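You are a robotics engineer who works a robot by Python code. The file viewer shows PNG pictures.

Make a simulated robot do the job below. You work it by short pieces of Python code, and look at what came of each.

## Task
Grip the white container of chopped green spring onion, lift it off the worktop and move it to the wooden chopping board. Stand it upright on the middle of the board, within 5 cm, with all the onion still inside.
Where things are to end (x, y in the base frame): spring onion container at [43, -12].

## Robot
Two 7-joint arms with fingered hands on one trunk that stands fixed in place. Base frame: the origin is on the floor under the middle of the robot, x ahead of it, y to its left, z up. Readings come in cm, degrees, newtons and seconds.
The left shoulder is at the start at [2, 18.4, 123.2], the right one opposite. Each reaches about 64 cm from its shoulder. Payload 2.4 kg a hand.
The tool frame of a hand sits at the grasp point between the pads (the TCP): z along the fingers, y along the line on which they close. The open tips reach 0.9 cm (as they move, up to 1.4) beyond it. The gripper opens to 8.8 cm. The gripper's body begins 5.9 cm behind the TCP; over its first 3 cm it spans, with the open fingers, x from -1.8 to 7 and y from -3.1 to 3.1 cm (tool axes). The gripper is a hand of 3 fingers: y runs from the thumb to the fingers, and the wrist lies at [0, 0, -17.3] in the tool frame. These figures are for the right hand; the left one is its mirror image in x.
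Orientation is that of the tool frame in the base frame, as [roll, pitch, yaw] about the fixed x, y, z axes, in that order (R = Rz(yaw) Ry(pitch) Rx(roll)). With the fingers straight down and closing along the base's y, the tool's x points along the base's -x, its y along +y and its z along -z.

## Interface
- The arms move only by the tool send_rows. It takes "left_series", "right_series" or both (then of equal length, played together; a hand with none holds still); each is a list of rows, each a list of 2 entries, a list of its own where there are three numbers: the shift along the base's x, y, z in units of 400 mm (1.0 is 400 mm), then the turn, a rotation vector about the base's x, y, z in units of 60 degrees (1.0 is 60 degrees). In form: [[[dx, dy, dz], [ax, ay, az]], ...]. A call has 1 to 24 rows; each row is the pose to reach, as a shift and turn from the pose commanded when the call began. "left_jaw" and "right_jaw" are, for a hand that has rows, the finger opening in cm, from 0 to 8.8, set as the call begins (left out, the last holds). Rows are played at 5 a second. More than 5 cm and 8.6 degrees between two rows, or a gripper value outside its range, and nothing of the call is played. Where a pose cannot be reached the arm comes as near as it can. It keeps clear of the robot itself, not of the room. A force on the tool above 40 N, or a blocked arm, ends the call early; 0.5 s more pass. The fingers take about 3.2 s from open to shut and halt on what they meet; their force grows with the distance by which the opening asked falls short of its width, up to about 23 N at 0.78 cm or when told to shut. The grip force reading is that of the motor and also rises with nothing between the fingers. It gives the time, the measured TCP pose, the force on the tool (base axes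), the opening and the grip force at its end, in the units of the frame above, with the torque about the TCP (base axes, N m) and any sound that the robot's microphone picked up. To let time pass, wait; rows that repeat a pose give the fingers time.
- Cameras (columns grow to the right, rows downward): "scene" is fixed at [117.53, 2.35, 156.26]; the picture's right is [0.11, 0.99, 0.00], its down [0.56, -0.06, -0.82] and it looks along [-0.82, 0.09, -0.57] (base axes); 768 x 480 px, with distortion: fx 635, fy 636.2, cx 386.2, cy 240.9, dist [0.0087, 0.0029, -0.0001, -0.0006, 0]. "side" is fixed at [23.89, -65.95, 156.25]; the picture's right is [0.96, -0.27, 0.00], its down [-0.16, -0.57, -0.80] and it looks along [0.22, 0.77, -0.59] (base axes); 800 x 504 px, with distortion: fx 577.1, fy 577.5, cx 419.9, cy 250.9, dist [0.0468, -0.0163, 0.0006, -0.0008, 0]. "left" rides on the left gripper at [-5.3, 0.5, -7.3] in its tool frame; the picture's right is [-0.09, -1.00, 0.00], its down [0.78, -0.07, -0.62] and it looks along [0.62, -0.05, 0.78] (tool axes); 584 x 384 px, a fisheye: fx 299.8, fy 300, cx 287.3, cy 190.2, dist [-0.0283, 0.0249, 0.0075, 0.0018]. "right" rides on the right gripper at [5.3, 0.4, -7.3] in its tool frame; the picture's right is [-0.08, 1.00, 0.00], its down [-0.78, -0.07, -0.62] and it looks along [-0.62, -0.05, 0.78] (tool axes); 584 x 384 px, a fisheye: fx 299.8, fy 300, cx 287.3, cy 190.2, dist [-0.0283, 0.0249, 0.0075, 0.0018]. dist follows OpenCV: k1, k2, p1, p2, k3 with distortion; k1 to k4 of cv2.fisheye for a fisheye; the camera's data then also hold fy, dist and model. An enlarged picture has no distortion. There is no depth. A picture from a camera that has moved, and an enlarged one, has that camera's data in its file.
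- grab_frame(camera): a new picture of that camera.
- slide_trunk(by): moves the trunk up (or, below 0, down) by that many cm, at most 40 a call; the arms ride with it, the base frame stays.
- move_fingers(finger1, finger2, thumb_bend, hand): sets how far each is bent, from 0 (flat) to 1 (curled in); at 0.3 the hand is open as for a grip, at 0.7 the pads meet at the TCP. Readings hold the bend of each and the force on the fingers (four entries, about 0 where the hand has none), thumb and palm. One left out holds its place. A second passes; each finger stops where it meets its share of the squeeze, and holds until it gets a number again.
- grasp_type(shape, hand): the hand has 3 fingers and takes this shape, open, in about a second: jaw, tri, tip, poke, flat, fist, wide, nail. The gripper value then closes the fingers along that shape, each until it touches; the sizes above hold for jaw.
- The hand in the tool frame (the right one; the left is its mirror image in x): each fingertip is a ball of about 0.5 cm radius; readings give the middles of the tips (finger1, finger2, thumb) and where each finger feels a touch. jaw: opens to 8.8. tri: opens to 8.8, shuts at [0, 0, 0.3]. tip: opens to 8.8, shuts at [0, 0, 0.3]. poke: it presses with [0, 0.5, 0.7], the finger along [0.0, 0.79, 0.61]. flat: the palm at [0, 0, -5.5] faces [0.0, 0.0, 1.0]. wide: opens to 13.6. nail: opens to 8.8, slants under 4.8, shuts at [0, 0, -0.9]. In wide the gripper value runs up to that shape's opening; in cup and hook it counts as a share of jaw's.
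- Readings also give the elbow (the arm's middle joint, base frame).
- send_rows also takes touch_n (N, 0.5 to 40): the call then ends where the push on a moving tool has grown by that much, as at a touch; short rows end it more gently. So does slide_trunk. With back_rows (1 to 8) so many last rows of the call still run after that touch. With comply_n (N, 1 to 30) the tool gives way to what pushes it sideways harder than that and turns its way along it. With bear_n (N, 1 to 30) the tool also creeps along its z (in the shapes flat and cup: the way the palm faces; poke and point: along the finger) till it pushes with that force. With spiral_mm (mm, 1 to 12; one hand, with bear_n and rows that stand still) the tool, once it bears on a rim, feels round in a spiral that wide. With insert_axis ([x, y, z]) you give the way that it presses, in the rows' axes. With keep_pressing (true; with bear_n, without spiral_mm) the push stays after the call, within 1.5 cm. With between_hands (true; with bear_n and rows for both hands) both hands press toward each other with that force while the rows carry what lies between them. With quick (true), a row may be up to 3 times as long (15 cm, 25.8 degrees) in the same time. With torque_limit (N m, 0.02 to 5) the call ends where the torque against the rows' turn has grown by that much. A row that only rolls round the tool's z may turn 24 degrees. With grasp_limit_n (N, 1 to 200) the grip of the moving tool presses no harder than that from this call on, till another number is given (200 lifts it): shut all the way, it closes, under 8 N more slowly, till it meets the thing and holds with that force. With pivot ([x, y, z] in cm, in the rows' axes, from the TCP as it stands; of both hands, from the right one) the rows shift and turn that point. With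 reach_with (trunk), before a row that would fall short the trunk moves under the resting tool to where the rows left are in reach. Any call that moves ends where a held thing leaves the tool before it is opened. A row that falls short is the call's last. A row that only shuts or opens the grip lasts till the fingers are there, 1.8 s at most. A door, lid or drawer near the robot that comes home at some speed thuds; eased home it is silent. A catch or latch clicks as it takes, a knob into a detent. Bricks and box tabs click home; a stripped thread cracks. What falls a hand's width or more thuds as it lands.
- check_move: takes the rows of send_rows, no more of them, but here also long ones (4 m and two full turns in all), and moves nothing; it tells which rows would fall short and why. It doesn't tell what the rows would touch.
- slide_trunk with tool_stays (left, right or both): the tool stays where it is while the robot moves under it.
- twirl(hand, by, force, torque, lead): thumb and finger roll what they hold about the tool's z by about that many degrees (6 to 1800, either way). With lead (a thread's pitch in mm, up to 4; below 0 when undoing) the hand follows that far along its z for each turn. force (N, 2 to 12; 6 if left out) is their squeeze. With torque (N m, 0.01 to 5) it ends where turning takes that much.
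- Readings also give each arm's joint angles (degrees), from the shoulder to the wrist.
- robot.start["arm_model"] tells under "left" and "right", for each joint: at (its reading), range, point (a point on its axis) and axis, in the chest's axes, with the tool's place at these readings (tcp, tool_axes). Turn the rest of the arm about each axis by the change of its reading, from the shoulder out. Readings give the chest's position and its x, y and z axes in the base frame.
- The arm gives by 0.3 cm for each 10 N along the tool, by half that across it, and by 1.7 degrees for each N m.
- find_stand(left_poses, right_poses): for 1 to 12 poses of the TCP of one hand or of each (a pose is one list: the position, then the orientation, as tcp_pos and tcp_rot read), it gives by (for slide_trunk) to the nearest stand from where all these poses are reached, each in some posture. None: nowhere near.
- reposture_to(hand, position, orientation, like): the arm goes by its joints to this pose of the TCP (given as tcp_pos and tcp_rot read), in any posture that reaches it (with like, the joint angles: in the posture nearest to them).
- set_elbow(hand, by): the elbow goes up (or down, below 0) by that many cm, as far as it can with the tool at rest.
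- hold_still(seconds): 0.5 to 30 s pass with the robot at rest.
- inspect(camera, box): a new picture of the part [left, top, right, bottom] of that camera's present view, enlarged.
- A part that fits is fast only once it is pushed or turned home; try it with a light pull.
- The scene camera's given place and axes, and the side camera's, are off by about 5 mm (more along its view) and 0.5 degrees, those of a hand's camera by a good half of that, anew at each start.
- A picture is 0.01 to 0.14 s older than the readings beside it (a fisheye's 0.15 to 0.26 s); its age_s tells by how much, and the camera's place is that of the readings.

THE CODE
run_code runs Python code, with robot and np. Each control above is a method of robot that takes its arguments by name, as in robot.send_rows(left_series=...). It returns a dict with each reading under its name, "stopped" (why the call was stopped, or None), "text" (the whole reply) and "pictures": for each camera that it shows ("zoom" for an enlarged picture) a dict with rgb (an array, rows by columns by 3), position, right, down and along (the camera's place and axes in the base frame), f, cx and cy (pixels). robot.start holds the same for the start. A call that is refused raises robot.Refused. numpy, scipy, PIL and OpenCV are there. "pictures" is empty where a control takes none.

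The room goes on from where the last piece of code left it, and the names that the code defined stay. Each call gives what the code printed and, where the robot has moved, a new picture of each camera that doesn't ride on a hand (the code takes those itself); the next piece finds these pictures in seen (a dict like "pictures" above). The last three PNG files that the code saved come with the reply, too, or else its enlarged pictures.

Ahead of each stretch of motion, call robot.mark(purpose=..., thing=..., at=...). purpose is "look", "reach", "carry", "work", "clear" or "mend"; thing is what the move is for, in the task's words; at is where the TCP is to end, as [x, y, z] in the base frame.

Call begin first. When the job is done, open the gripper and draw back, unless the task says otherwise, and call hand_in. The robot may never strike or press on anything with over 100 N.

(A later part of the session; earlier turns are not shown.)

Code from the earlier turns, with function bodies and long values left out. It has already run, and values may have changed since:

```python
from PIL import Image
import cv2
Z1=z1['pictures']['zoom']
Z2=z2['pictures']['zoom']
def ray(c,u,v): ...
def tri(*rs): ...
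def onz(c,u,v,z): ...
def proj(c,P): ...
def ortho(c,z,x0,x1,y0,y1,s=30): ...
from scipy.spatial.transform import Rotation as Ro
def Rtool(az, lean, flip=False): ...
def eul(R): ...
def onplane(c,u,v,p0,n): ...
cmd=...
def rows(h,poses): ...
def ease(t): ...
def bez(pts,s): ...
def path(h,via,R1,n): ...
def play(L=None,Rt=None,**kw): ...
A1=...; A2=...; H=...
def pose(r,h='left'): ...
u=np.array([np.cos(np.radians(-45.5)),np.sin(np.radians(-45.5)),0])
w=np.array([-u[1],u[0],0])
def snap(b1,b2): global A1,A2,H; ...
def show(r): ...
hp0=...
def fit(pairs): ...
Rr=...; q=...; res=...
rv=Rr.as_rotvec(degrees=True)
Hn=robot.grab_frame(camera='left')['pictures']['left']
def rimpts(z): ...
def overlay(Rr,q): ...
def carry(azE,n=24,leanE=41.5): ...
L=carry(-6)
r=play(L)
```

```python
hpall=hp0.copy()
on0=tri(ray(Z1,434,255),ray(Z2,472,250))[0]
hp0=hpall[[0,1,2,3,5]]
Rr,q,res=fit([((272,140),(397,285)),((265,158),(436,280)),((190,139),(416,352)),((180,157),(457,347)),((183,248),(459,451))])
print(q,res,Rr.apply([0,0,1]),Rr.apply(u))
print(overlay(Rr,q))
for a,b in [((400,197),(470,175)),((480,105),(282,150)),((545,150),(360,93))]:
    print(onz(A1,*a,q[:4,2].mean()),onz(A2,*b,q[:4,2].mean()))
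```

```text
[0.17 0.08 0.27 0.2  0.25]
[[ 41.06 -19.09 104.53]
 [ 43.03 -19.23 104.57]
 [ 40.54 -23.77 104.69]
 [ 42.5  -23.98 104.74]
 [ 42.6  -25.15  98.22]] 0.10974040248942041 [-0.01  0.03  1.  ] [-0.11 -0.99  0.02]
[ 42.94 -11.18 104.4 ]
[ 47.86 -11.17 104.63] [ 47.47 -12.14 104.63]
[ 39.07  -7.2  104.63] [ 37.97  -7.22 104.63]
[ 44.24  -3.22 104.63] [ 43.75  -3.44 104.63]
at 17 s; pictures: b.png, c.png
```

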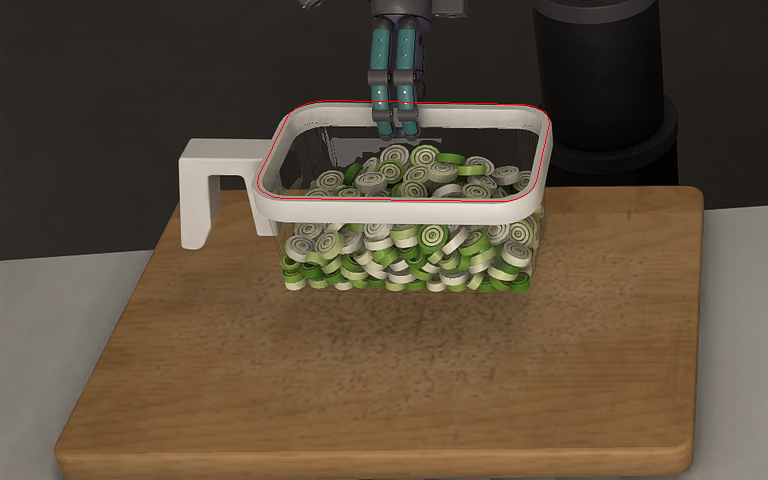

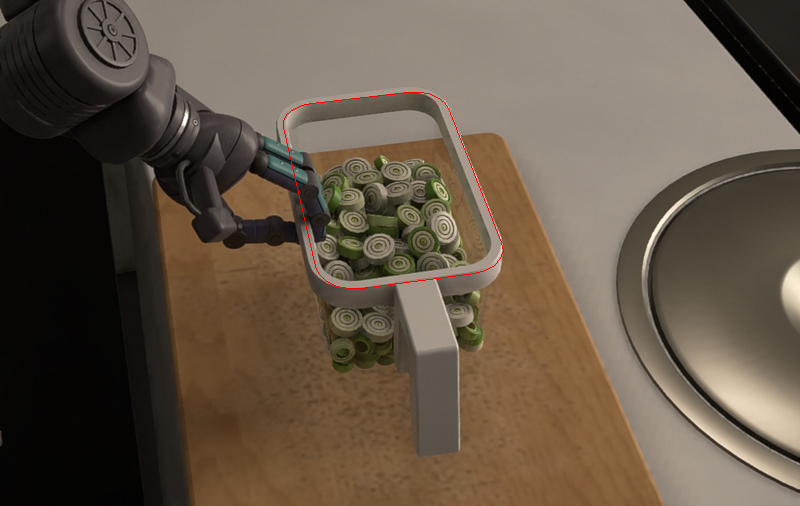

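```python
p0,R0=cmd['left']
st=[.2,.4,.5,.5,.5,.5,.4,.35,.25,.18]+[.11]*13
L=[(p0-[0,0,d],R0) for d in np.cumsum(st)]
robot.mark(purpose='carry',thing='white container of chopped green spring onion',at=[float(p0[0]),float(p0[1]),98.2])
r=play(L,touch_n=3);show(r);print(r['stopped'])
snap([110,190,330,390],[340,230,560,440])
```

```text
clock: 21.8
left_tcp_pos: [38.23, -11.45, 98.03]
left_tcp_rot: [138.4, -0.2, 83.9]
left_force: [-0.1, 0.5, -0.9]
left_torque: [0.01, 0.12, 0.0]
left_opening: 0.17
left_grasp_force: 22.8
left_shape: jaw
left_bend: [0.7, 0.7, 0.71]
left_finger forces: [12.7, 12.7, 0.0, 0.0, 26.5, 0.0]
left_fingertips: [[-0.78, 0.49, 0.29], [0.77, 0.46, 0.35], [-0.06, -0.43, 0.23]]
left_touch: [[-0.81, 0.4, 0.21], [0.83, 0.41, 0.18], [-0.01, -0.29, 0.48]]
left_joint angles: [87.8, -17.1, 60.7, 73.9, 50.0, 65.6, -74.7]
left_elbow: [24.03, 9.2, 121.09]
left joints allow a turn about the tool's z of: [100.0, -280.0]
trunk travel left (down, up): [-44.6, 38.4]
chest position: [0.02, -0.02, 123.22]
chest axes: [[1.0, 0.0001, -0.0002], [-0.0001, 1.0, 0.0002], [0.0002, -0.0002, 1.0]]
stopped in row 19 (left hand): the force on the tool changed by as much as was asked; the commanded pose now lies on the row's line, as far along as the tool got
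stopped in row 19 (left hand): the force on the tool changed by as much as was asked; the commanded pose now lies on the row's line, as far along as the tool got
at 22 s; pictures: scene, side, a.png, b.png, c.png
```

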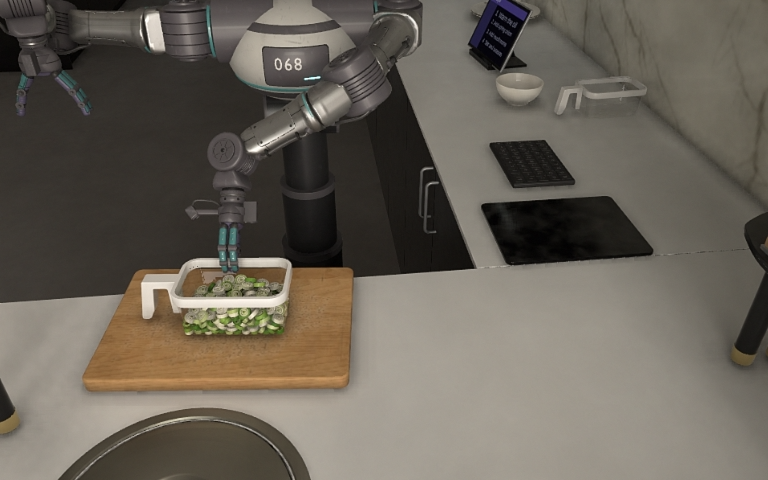

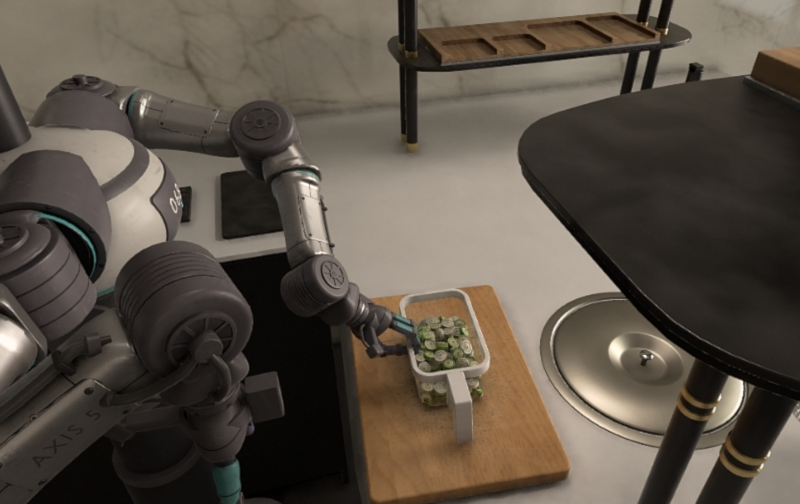

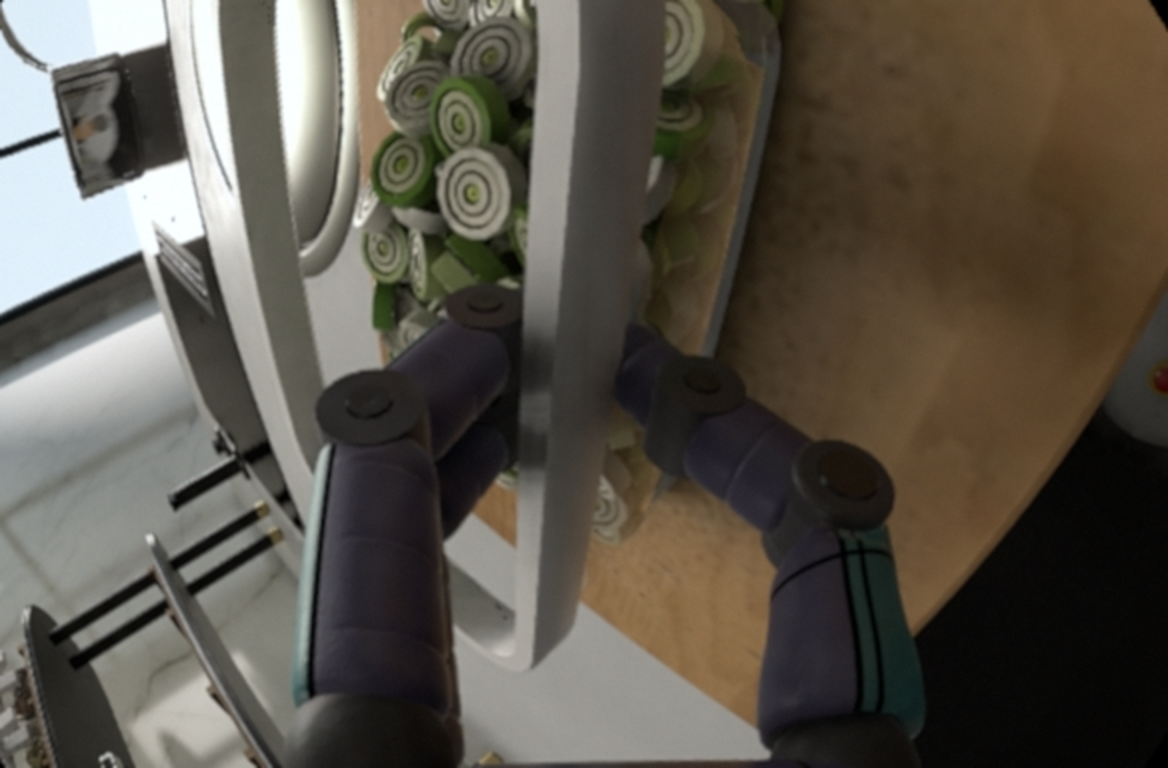

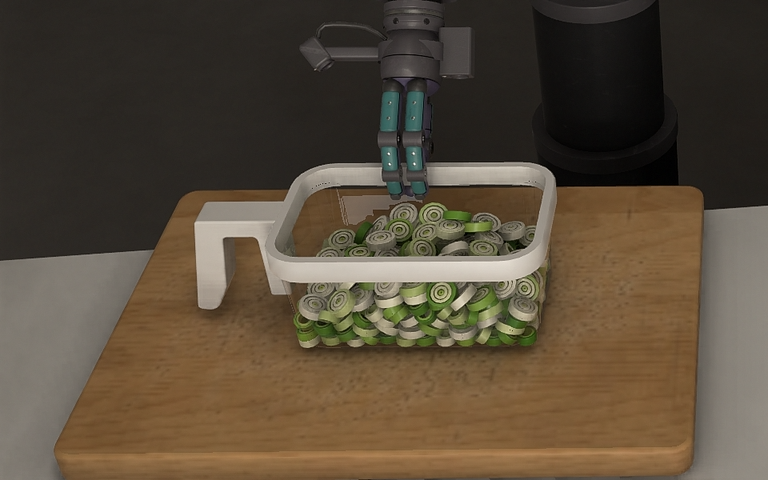

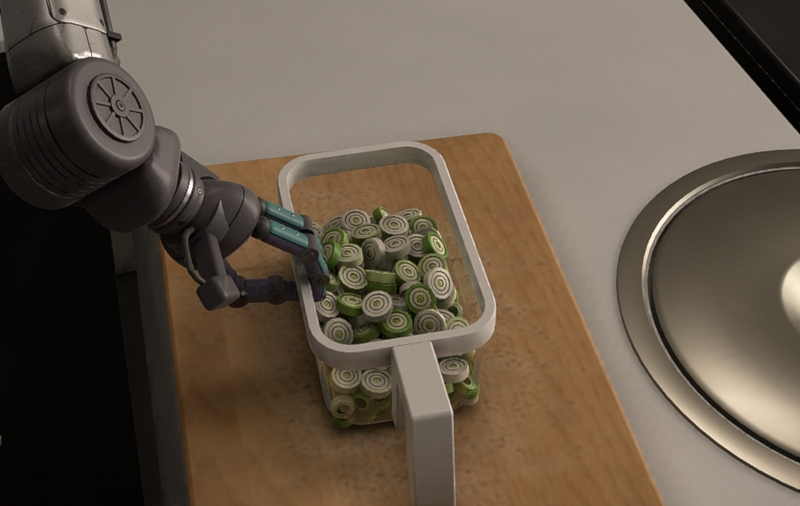

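```python
p0,R0=cmd['left']
a=np.radians(-6);wE=np.array([np.cos(a),np.sin(a),0]);up=np.array([0,0,1.])
E=p0-5*wE+13*up+np.array([0,5,0])
robot.mark(purpose='clear',thing='white container of chopped green spring onion',at=[float(x) for x in E])
r=play([cmd['left']],left_jaw=8.8);print(r['left_opening'],r['left_finger forces'],r['left_force'],r['stopped'])
if r['left_opening']>3.5 and max(r['left_finger forces'])<1:
    r=play(path('left',[p0+5*up-0.8*wE,p0+9*up-2*wE,E],None,10));show(r)
snap([110,190,330,390],[340,250,560,460])
```

```text
8.81 [0.0, 0.0, 0.0, 0.0, 0.1, 0.0] [0.1, -0.5, -0.1] None
clock: 26.5
left_tcp_pos: [33.35, -6.03, 111.06]
left_tcp_rot: [138.4, 0.0, 83.9]
left_force: [-0.2, -0.1, 0.1]
left_torque: [0.0, 0.01, 0.01]
left_opening: 8.81
left_grasp_force: 0.1
left_shape: jaw
left_bend: [0.3, 0.3, 0.28]
left_finger forces: [0.0, 0.0, 0.1, 0.0, 0.0, 0.1]
left_fingertips: [[-0.8, 4.92, 0.39], [0.83, 4.87, 0.38], [-0.05, -4.95, 0.24]]
left_joint angles: [109.8, 0.4, 75.6, 110.1, 63.0, 81.1, -70.8]
left_elbow: [24.69, 15.83, 130.81]
left joints allow a turn about the tool's z of: [110.0, -270.0]
trunk travel left (down, up): [-44.6, 38.4]
chest position: [0.02, -0.01, 123.22]
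chest axes: [[1.0, 0.0, -0.0002], [0.0, 1.0, 0.0001], [0.0002, -0.0001, 1.0]]
at 27 s; pictures: scene, side, a.png, b.png, c.png
```

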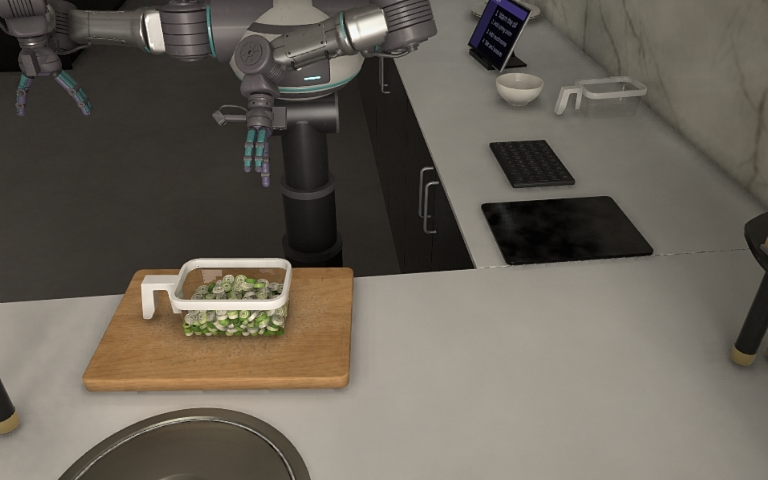

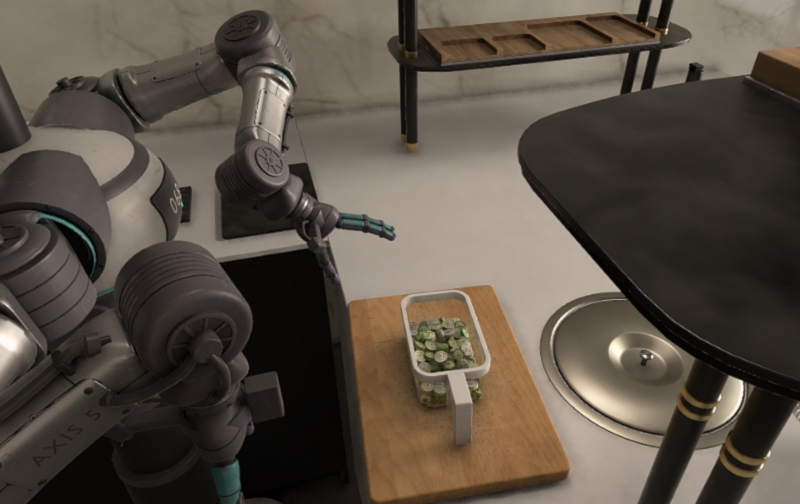

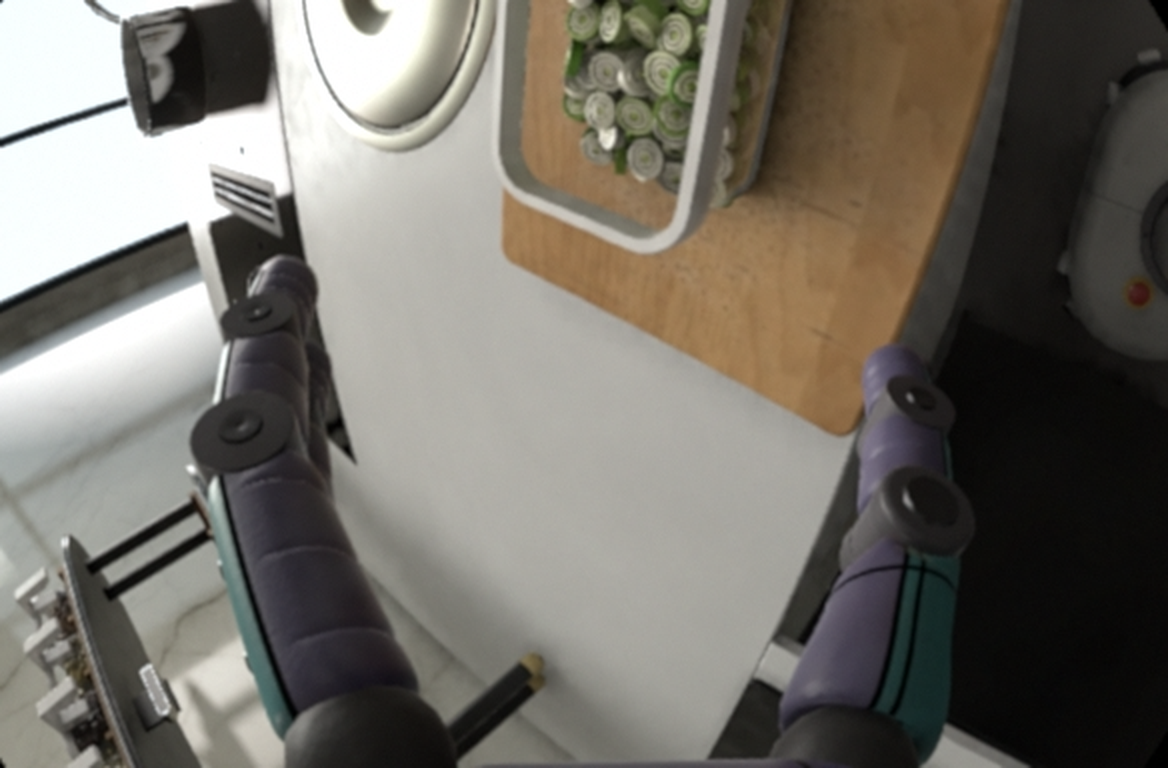

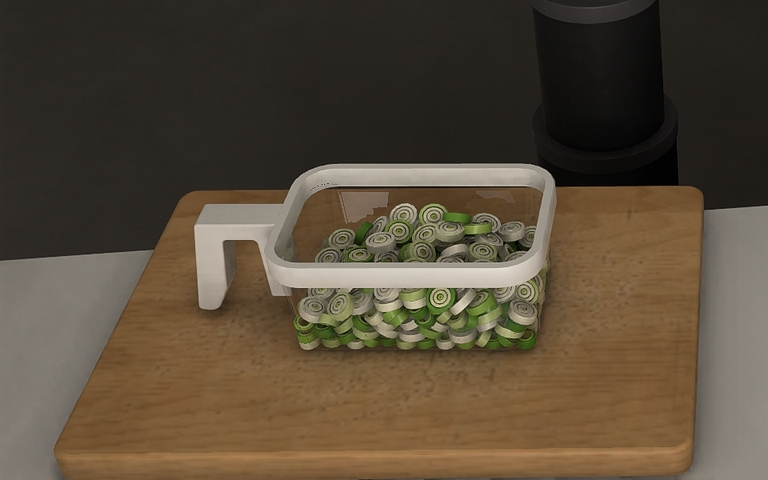

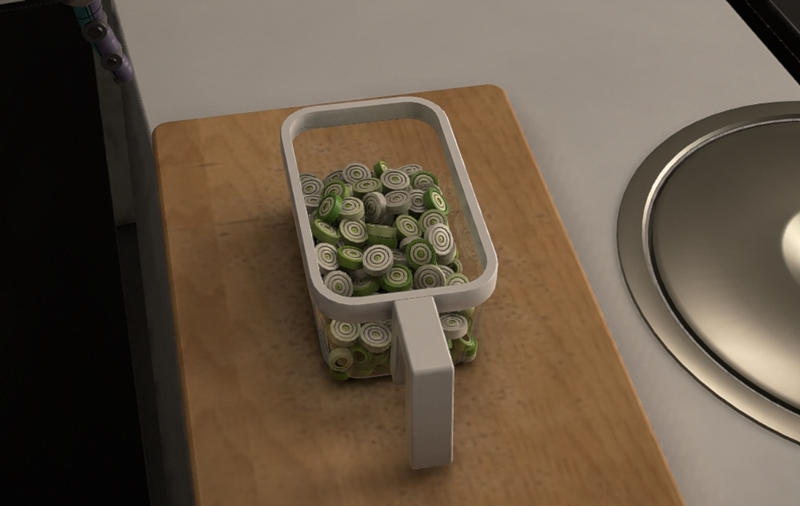

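```python
Rr,q,res=fit([((284,205),(394,302)),((277,225),(431,298)),((205,205),(409,373)),((195,225),(451,368)),((199,309),(452,463))])
print(res,'up',Rr.apply([0,0,1]),'rim centre',overlay(Rr,q))
Image.fromarray(robot.inspect(camera='scene',box=[340,190,768,440])['pictures']['zoom']['rgb']).save('a.png')
```

```text
[0.23 0.17 0.34 0.26 0.3 ]
0.15015415933841247 up [-0.01  0.01  1.  ] rim centre [ 43.03 -11.34  99.71]
at 27 s; pictures: b.png, c.png, a.png
```

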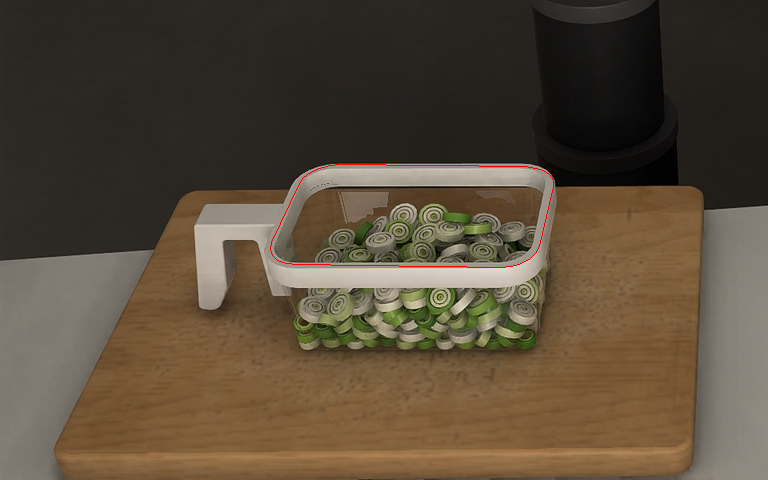

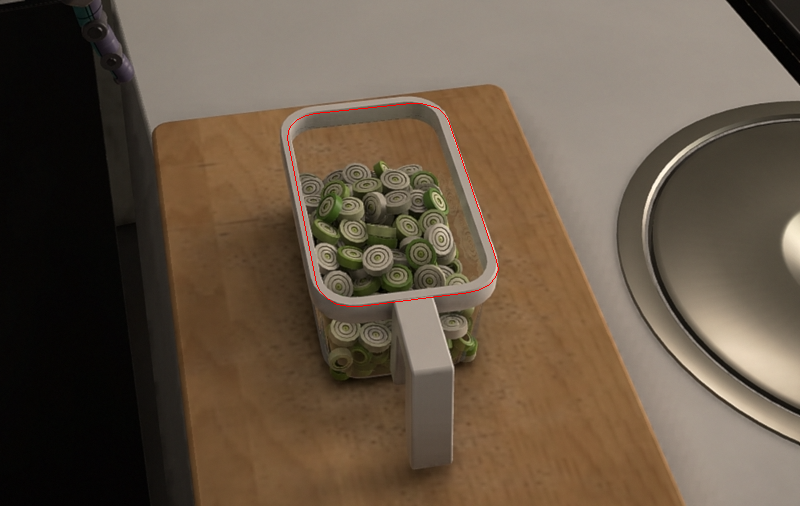

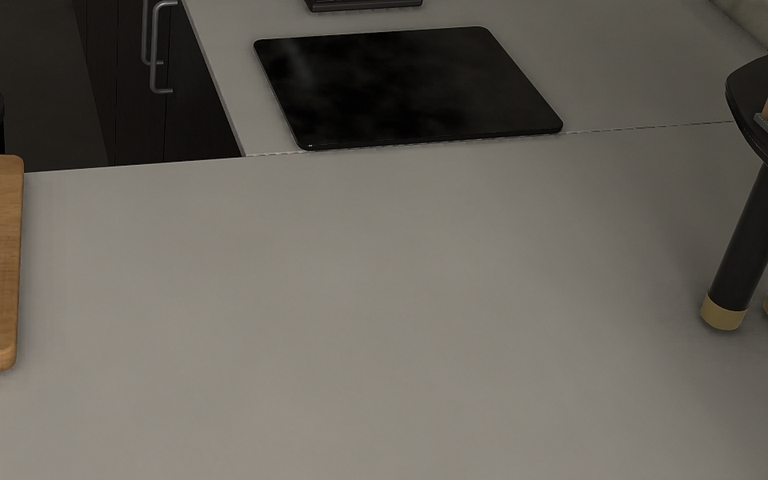

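Request:
hand_in()

```text
Handed in.
```

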